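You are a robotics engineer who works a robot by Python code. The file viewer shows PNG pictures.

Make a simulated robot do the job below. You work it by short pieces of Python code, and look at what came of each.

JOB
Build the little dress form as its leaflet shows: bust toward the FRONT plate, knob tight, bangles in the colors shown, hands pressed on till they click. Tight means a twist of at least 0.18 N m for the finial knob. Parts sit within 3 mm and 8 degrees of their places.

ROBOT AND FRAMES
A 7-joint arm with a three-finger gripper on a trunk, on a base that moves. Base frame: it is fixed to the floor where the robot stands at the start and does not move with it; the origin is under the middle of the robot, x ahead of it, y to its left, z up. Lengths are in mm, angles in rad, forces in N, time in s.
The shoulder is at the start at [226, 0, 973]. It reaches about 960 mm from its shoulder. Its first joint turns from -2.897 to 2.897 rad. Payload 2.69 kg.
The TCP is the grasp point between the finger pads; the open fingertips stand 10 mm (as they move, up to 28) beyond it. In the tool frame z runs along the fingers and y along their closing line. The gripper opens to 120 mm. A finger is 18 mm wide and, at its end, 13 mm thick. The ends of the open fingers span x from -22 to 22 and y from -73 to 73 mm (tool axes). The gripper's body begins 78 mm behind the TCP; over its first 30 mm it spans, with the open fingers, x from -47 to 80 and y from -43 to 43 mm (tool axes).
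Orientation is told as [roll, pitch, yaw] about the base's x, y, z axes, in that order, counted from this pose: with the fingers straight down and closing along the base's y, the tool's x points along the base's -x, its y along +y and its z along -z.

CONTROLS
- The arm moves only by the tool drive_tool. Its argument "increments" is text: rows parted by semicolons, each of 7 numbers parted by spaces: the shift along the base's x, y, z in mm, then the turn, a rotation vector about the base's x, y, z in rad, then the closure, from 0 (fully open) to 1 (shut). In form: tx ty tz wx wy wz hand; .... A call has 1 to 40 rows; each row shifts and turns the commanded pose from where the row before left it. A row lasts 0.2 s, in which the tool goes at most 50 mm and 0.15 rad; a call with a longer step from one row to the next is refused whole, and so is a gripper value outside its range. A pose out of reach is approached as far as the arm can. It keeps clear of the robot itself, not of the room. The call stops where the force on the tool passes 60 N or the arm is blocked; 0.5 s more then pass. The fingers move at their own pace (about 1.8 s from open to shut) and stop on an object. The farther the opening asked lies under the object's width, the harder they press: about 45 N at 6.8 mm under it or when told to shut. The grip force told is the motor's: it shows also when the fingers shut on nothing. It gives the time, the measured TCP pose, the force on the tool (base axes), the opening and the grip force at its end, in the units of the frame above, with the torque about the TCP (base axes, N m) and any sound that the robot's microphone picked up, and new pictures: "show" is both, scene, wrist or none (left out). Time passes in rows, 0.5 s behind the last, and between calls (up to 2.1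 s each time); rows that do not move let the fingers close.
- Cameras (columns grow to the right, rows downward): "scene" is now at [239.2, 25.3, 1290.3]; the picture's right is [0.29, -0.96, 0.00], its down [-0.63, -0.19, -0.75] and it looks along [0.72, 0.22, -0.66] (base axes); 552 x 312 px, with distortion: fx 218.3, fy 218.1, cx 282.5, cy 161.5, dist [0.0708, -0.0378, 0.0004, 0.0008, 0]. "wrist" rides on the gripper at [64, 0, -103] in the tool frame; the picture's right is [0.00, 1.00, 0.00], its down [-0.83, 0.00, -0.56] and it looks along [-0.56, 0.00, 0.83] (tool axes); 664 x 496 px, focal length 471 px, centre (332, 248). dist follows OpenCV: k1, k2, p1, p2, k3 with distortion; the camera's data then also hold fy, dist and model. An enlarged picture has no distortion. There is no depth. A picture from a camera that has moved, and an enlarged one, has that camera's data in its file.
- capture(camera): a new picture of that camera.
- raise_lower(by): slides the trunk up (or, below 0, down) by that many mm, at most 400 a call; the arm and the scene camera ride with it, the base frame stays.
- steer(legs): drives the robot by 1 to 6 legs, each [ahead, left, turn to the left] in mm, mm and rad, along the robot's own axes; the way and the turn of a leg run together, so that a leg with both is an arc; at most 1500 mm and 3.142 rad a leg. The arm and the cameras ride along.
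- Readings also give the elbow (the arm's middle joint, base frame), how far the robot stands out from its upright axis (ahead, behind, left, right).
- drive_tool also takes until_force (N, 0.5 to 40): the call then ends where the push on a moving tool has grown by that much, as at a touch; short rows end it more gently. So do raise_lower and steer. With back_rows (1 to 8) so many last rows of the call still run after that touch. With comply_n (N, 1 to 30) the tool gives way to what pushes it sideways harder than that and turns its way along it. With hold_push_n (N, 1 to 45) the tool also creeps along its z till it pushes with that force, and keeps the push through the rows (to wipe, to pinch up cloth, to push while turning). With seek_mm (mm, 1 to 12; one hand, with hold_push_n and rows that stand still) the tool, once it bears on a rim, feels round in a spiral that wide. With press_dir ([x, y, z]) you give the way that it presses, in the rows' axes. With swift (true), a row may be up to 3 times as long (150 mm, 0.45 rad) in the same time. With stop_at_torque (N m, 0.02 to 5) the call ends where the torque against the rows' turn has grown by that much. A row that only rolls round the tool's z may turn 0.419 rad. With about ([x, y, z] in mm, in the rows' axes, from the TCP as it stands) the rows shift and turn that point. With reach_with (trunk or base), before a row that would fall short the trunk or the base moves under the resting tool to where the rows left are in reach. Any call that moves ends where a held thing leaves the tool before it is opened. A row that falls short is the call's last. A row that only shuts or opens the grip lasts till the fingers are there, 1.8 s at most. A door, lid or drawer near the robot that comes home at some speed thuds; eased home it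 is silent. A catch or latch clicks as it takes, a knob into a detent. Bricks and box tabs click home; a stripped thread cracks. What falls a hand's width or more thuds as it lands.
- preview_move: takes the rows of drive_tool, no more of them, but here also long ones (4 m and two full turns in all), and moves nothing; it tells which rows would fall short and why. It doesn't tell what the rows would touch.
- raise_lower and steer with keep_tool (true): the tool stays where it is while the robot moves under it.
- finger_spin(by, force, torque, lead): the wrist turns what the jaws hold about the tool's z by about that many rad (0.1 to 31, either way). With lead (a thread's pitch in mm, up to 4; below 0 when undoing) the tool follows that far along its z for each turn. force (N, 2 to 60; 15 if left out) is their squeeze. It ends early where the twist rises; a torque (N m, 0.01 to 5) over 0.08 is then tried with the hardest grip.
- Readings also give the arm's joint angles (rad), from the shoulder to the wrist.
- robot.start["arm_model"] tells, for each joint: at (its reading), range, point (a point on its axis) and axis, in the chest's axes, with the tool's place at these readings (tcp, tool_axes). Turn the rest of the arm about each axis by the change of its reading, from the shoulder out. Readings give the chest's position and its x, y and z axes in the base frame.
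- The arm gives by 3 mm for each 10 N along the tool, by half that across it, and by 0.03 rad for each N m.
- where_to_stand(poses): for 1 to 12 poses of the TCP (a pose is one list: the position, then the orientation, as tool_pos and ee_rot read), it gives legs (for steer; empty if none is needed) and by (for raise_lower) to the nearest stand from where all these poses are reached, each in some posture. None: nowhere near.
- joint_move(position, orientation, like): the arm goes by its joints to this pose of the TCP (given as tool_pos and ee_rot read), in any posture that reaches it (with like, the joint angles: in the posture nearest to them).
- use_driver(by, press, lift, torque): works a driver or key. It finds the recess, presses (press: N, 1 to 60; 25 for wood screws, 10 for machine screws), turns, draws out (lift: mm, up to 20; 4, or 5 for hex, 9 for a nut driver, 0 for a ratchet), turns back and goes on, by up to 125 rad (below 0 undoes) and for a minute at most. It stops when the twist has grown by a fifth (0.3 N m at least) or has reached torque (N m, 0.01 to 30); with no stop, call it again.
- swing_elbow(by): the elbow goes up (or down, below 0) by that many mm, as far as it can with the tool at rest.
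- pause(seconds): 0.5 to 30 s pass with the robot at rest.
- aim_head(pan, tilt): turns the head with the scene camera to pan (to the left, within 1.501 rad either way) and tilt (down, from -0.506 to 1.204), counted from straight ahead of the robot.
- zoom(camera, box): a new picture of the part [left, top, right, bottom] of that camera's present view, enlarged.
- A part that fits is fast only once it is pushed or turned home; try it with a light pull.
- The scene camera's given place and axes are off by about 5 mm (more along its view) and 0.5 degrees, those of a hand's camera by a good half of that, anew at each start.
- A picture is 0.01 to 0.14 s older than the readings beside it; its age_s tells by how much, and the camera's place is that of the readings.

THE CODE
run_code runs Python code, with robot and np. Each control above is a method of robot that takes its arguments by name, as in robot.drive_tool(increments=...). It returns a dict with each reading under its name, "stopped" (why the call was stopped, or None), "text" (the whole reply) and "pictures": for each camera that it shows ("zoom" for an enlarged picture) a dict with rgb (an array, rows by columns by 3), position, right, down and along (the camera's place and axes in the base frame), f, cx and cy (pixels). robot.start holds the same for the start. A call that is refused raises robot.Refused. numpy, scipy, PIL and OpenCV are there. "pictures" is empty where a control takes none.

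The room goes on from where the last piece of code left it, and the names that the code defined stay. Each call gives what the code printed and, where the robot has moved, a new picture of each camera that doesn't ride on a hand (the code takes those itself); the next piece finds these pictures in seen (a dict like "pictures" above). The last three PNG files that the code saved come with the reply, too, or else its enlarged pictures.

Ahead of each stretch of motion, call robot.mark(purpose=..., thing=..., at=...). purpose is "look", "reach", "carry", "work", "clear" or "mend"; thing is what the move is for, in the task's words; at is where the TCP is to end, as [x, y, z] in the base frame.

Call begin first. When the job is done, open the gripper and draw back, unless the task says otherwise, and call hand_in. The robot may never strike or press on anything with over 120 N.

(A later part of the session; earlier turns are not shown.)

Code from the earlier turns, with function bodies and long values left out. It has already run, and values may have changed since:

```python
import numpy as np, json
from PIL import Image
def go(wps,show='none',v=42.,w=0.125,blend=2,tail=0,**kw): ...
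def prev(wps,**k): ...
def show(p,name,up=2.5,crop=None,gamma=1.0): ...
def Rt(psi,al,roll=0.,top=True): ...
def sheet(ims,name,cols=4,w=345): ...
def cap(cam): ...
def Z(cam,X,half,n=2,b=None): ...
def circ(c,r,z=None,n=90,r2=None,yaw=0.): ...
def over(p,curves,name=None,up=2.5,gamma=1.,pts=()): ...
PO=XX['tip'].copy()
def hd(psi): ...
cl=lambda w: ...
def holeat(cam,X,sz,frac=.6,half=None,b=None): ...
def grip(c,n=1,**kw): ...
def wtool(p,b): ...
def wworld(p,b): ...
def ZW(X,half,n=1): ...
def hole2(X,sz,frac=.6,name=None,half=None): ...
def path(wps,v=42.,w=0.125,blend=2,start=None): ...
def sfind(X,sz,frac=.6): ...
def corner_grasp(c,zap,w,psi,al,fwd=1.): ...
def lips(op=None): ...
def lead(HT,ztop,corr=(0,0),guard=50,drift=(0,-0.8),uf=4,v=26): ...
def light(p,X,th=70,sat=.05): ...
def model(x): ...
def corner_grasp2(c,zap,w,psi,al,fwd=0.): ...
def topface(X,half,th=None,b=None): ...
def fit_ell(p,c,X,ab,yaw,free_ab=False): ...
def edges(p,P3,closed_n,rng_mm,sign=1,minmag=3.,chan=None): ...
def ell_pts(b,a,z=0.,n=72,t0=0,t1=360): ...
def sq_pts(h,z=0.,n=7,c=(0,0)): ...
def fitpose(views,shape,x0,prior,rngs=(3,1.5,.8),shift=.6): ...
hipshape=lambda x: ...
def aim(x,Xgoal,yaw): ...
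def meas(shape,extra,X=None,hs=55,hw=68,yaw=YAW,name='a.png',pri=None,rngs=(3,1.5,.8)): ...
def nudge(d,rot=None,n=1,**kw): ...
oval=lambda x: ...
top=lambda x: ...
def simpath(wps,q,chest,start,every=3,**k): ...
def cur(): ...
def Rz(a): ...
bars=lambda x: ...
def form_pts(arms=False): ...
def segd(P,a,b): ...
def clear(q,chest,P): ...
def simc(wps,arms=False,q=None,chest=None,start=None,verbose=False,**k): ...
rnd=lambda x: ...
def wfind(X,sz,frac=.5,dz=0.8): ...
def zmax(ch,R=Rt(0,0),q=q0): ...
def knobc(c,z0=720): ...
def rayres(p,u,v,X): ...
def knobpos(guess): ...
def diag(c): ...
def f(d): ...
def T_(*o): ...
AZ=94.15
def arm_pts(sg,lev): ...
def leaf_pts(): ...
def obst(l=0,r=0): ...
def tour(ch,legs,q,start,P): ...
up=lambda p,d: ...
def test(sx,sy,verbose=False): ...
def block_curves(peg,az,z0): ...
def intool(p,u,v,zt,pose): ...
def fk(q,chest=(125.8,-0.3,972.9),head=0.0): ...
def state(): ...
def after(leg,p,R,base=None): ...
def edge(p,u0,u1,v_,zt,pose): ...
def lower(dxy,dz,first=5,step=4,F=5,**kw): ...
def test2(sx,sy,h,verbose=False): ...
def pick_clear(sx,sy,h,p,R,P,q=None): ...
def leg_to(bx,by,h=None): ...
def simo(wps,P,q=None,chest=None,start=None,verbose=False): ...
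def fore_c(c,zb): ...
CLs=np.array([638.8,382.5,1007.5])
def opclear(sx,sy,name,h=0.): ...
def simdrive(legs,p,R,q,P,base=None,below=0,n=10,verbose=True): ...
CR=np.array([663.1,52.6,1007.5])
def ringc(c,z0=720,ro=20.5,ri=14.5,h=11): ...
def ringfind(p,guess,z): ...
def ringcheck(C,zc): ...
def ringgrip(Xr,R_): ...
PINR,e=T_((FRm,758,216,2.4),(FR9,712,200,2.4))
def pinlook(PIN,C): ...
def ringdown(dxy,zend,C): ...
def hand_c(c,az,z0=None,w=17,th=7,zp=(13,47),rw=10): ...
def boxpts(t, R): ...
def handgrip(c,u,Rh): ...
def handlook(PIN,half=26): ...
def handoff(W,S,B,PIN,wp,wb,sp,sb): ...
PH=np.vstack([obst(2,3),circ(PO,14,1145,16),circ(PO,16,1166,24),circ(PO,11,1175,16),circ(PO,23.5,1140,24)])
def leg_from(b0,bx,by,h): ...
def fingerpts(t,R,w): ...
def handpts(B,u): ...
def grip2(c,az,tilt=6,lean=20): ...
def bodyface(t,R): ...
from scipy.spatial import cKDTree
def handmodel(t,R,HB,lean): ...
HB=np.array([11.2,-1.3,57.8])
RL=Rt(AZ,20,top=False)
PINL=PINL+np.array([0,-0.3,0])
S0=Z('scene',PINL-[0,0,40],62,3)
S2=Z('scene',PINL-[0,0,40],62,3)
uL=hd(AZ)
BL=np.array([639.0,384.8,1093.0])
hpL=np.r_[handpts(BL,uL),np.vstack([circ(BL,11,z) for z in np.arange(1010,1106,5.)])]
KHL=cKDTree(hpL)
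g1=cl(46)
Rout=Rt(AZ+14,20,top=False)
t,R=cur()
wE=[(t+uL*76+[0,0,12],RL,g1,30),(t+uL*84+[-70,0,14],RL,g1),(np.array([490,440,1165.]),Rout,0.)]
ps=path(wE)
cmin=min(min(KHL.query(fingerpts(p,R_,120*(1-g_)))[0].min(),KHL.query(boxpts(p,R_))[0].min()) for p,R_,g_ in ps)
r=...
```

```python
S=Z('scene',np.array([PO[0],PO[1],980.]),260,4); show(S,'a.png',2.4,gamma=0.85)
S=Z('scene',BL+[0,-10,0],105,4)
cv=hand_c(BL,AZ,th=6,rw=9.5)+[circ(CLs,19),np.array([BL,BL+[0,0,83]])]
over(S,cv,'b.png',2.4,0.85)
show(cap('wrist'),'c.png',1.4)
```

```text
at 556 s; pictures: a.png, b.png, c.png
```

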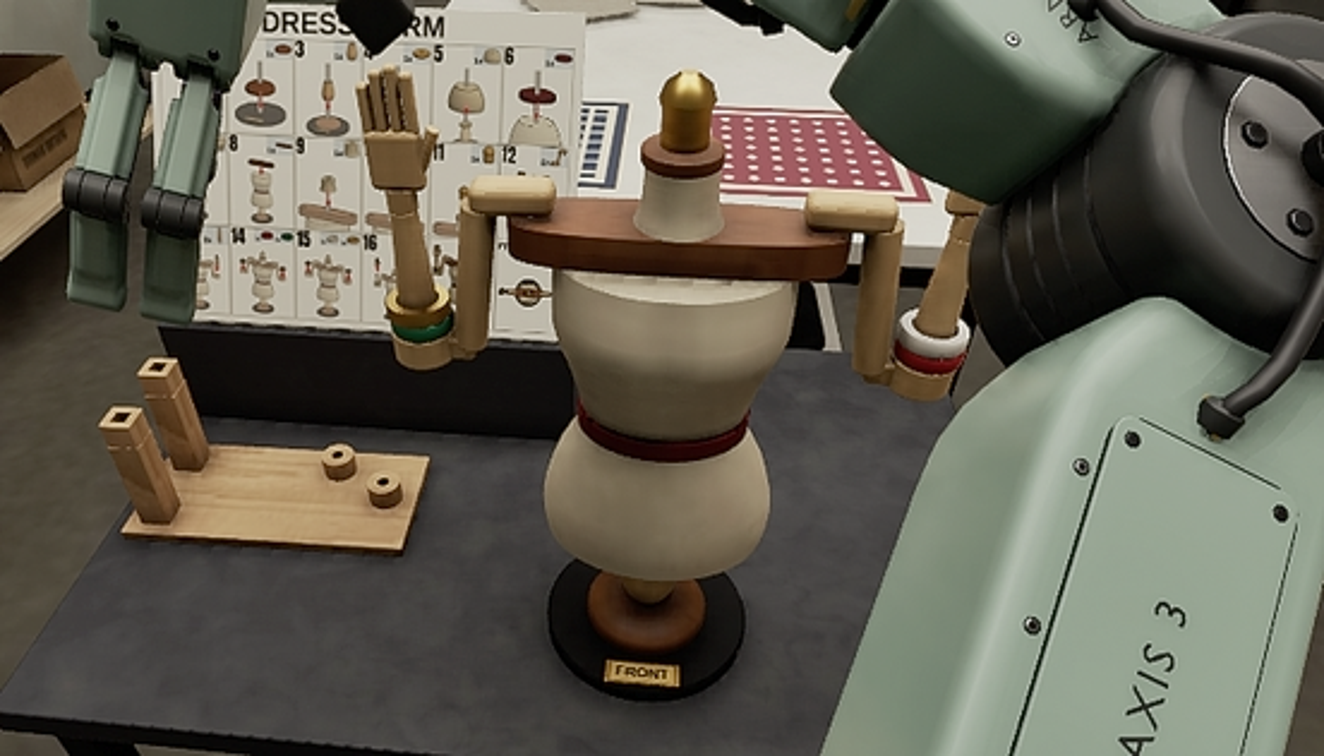

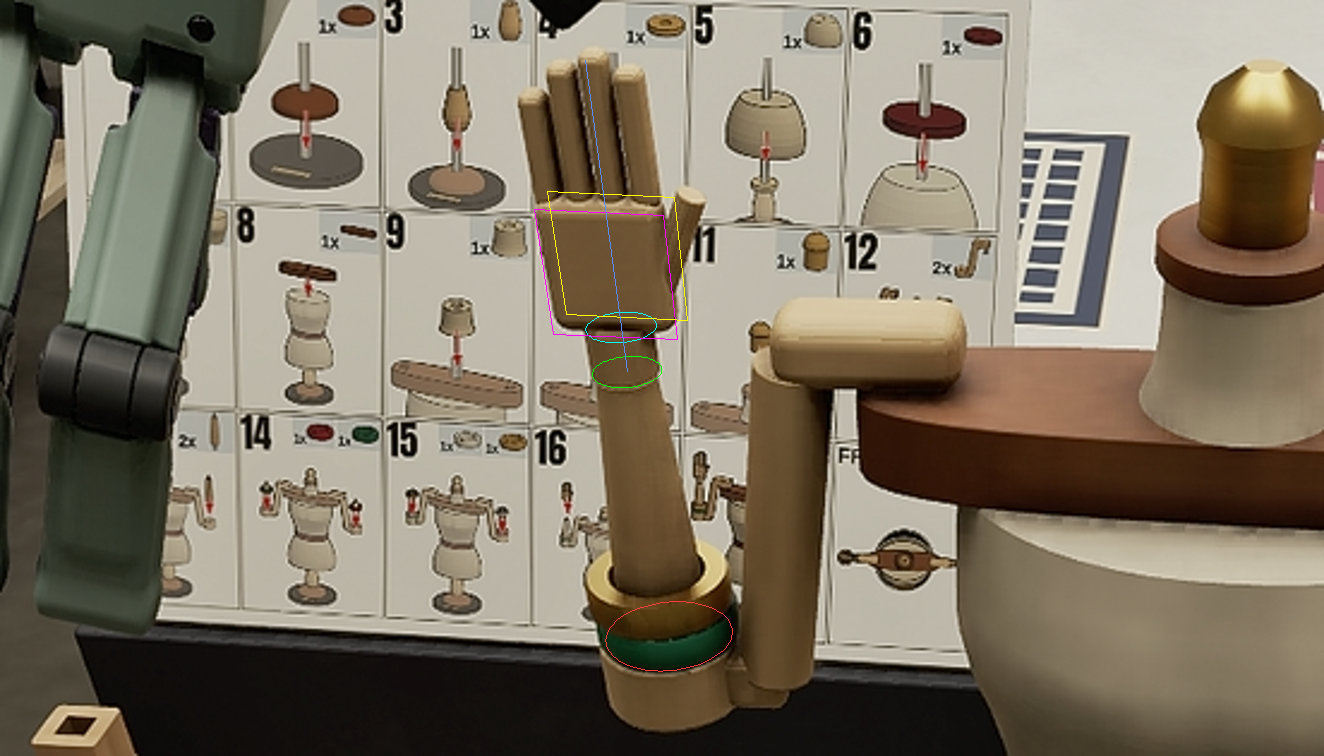

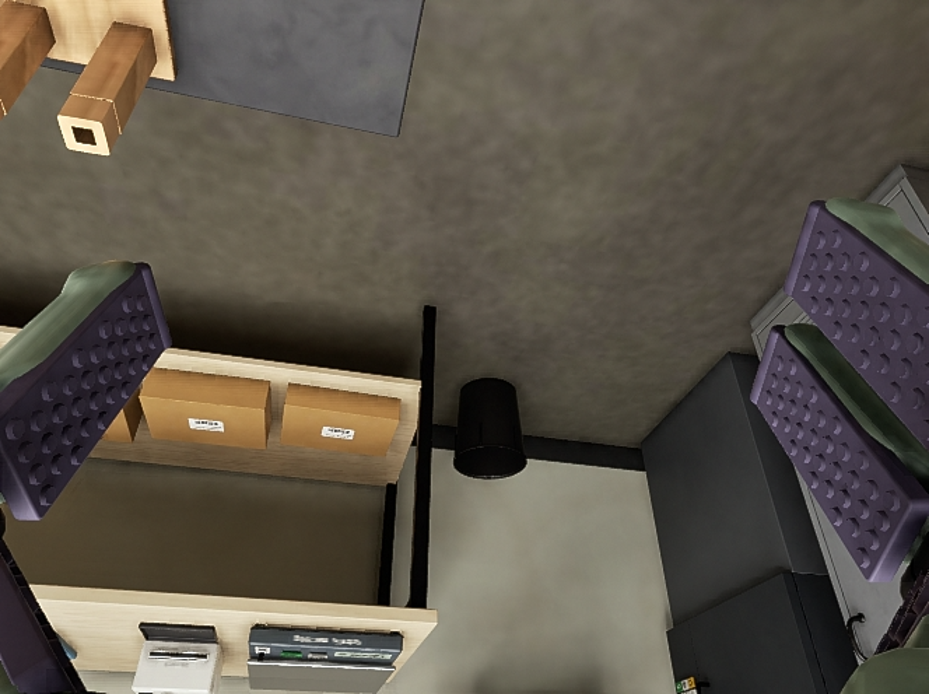

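```python
S=Z('scene',CLs+[0,0,10],36,4)
over(S,[circ(CLs,19),circ(CLs,19,CLs[2]+11),circ(CLs,19,CLs[2]+22)],'a.png',2.2,0.8)
S=Z('scene',CR+[0,0,10],36,4)
over(S,[circ(CR,19),circ(CR,19,CR[2]+11),circ(CR,19,CR[2]+22)],'b.png',2.2,0.8)
S=Z('scene',PINR-[0,0,25],75,4)
over(S,hand_c(np.array([PINR[0],PINR[1],1093.3]),AZ,th=6,rw=9.5),'c.png',2.2,0.8)
```

```text
at 556 s; pictures: a.png, b.png, c.png
```

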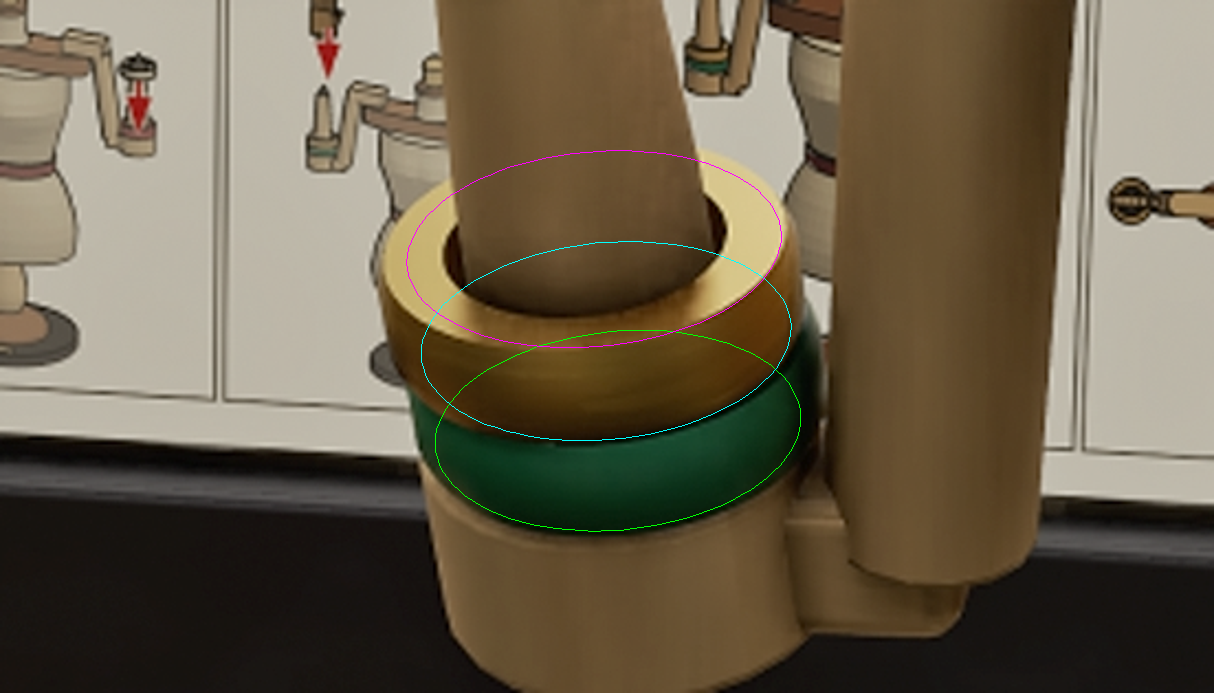

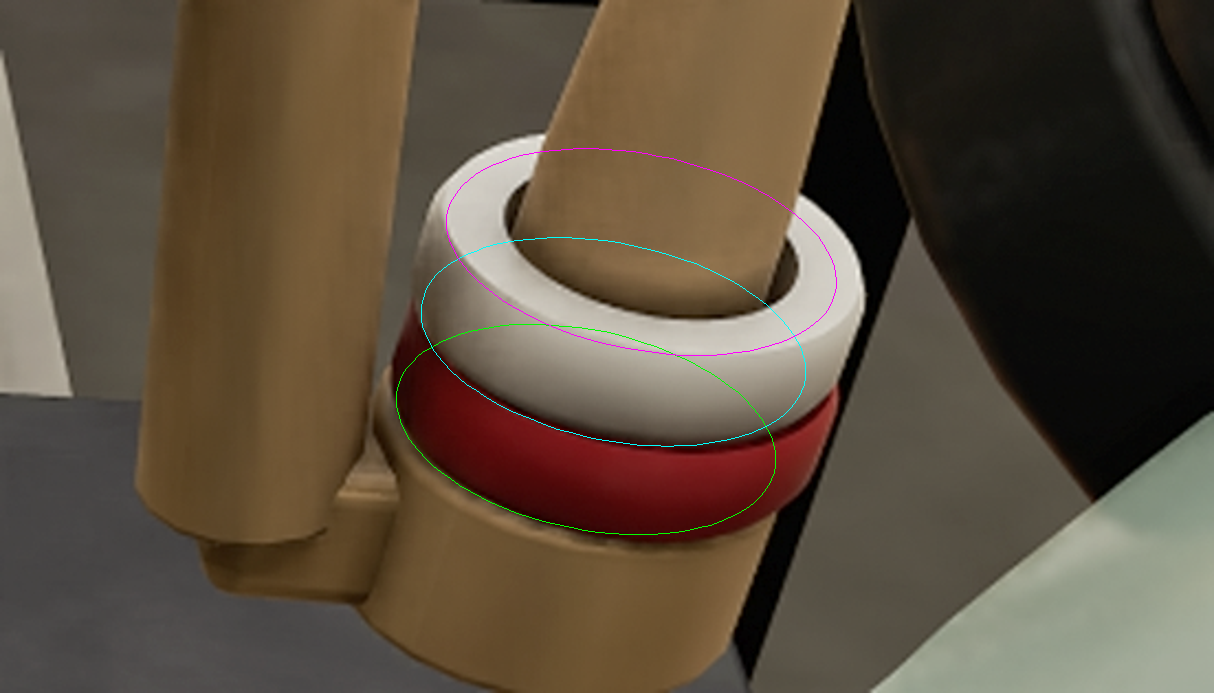

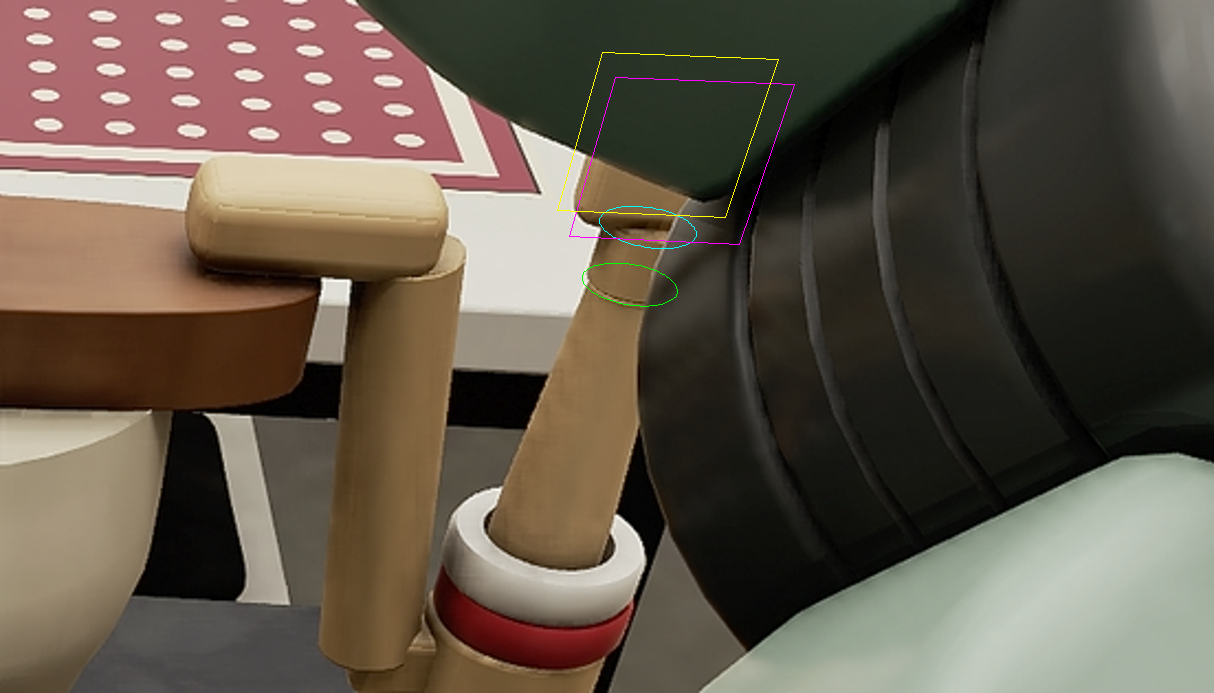

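Request:
hand_in()

```text
Handed in.
```

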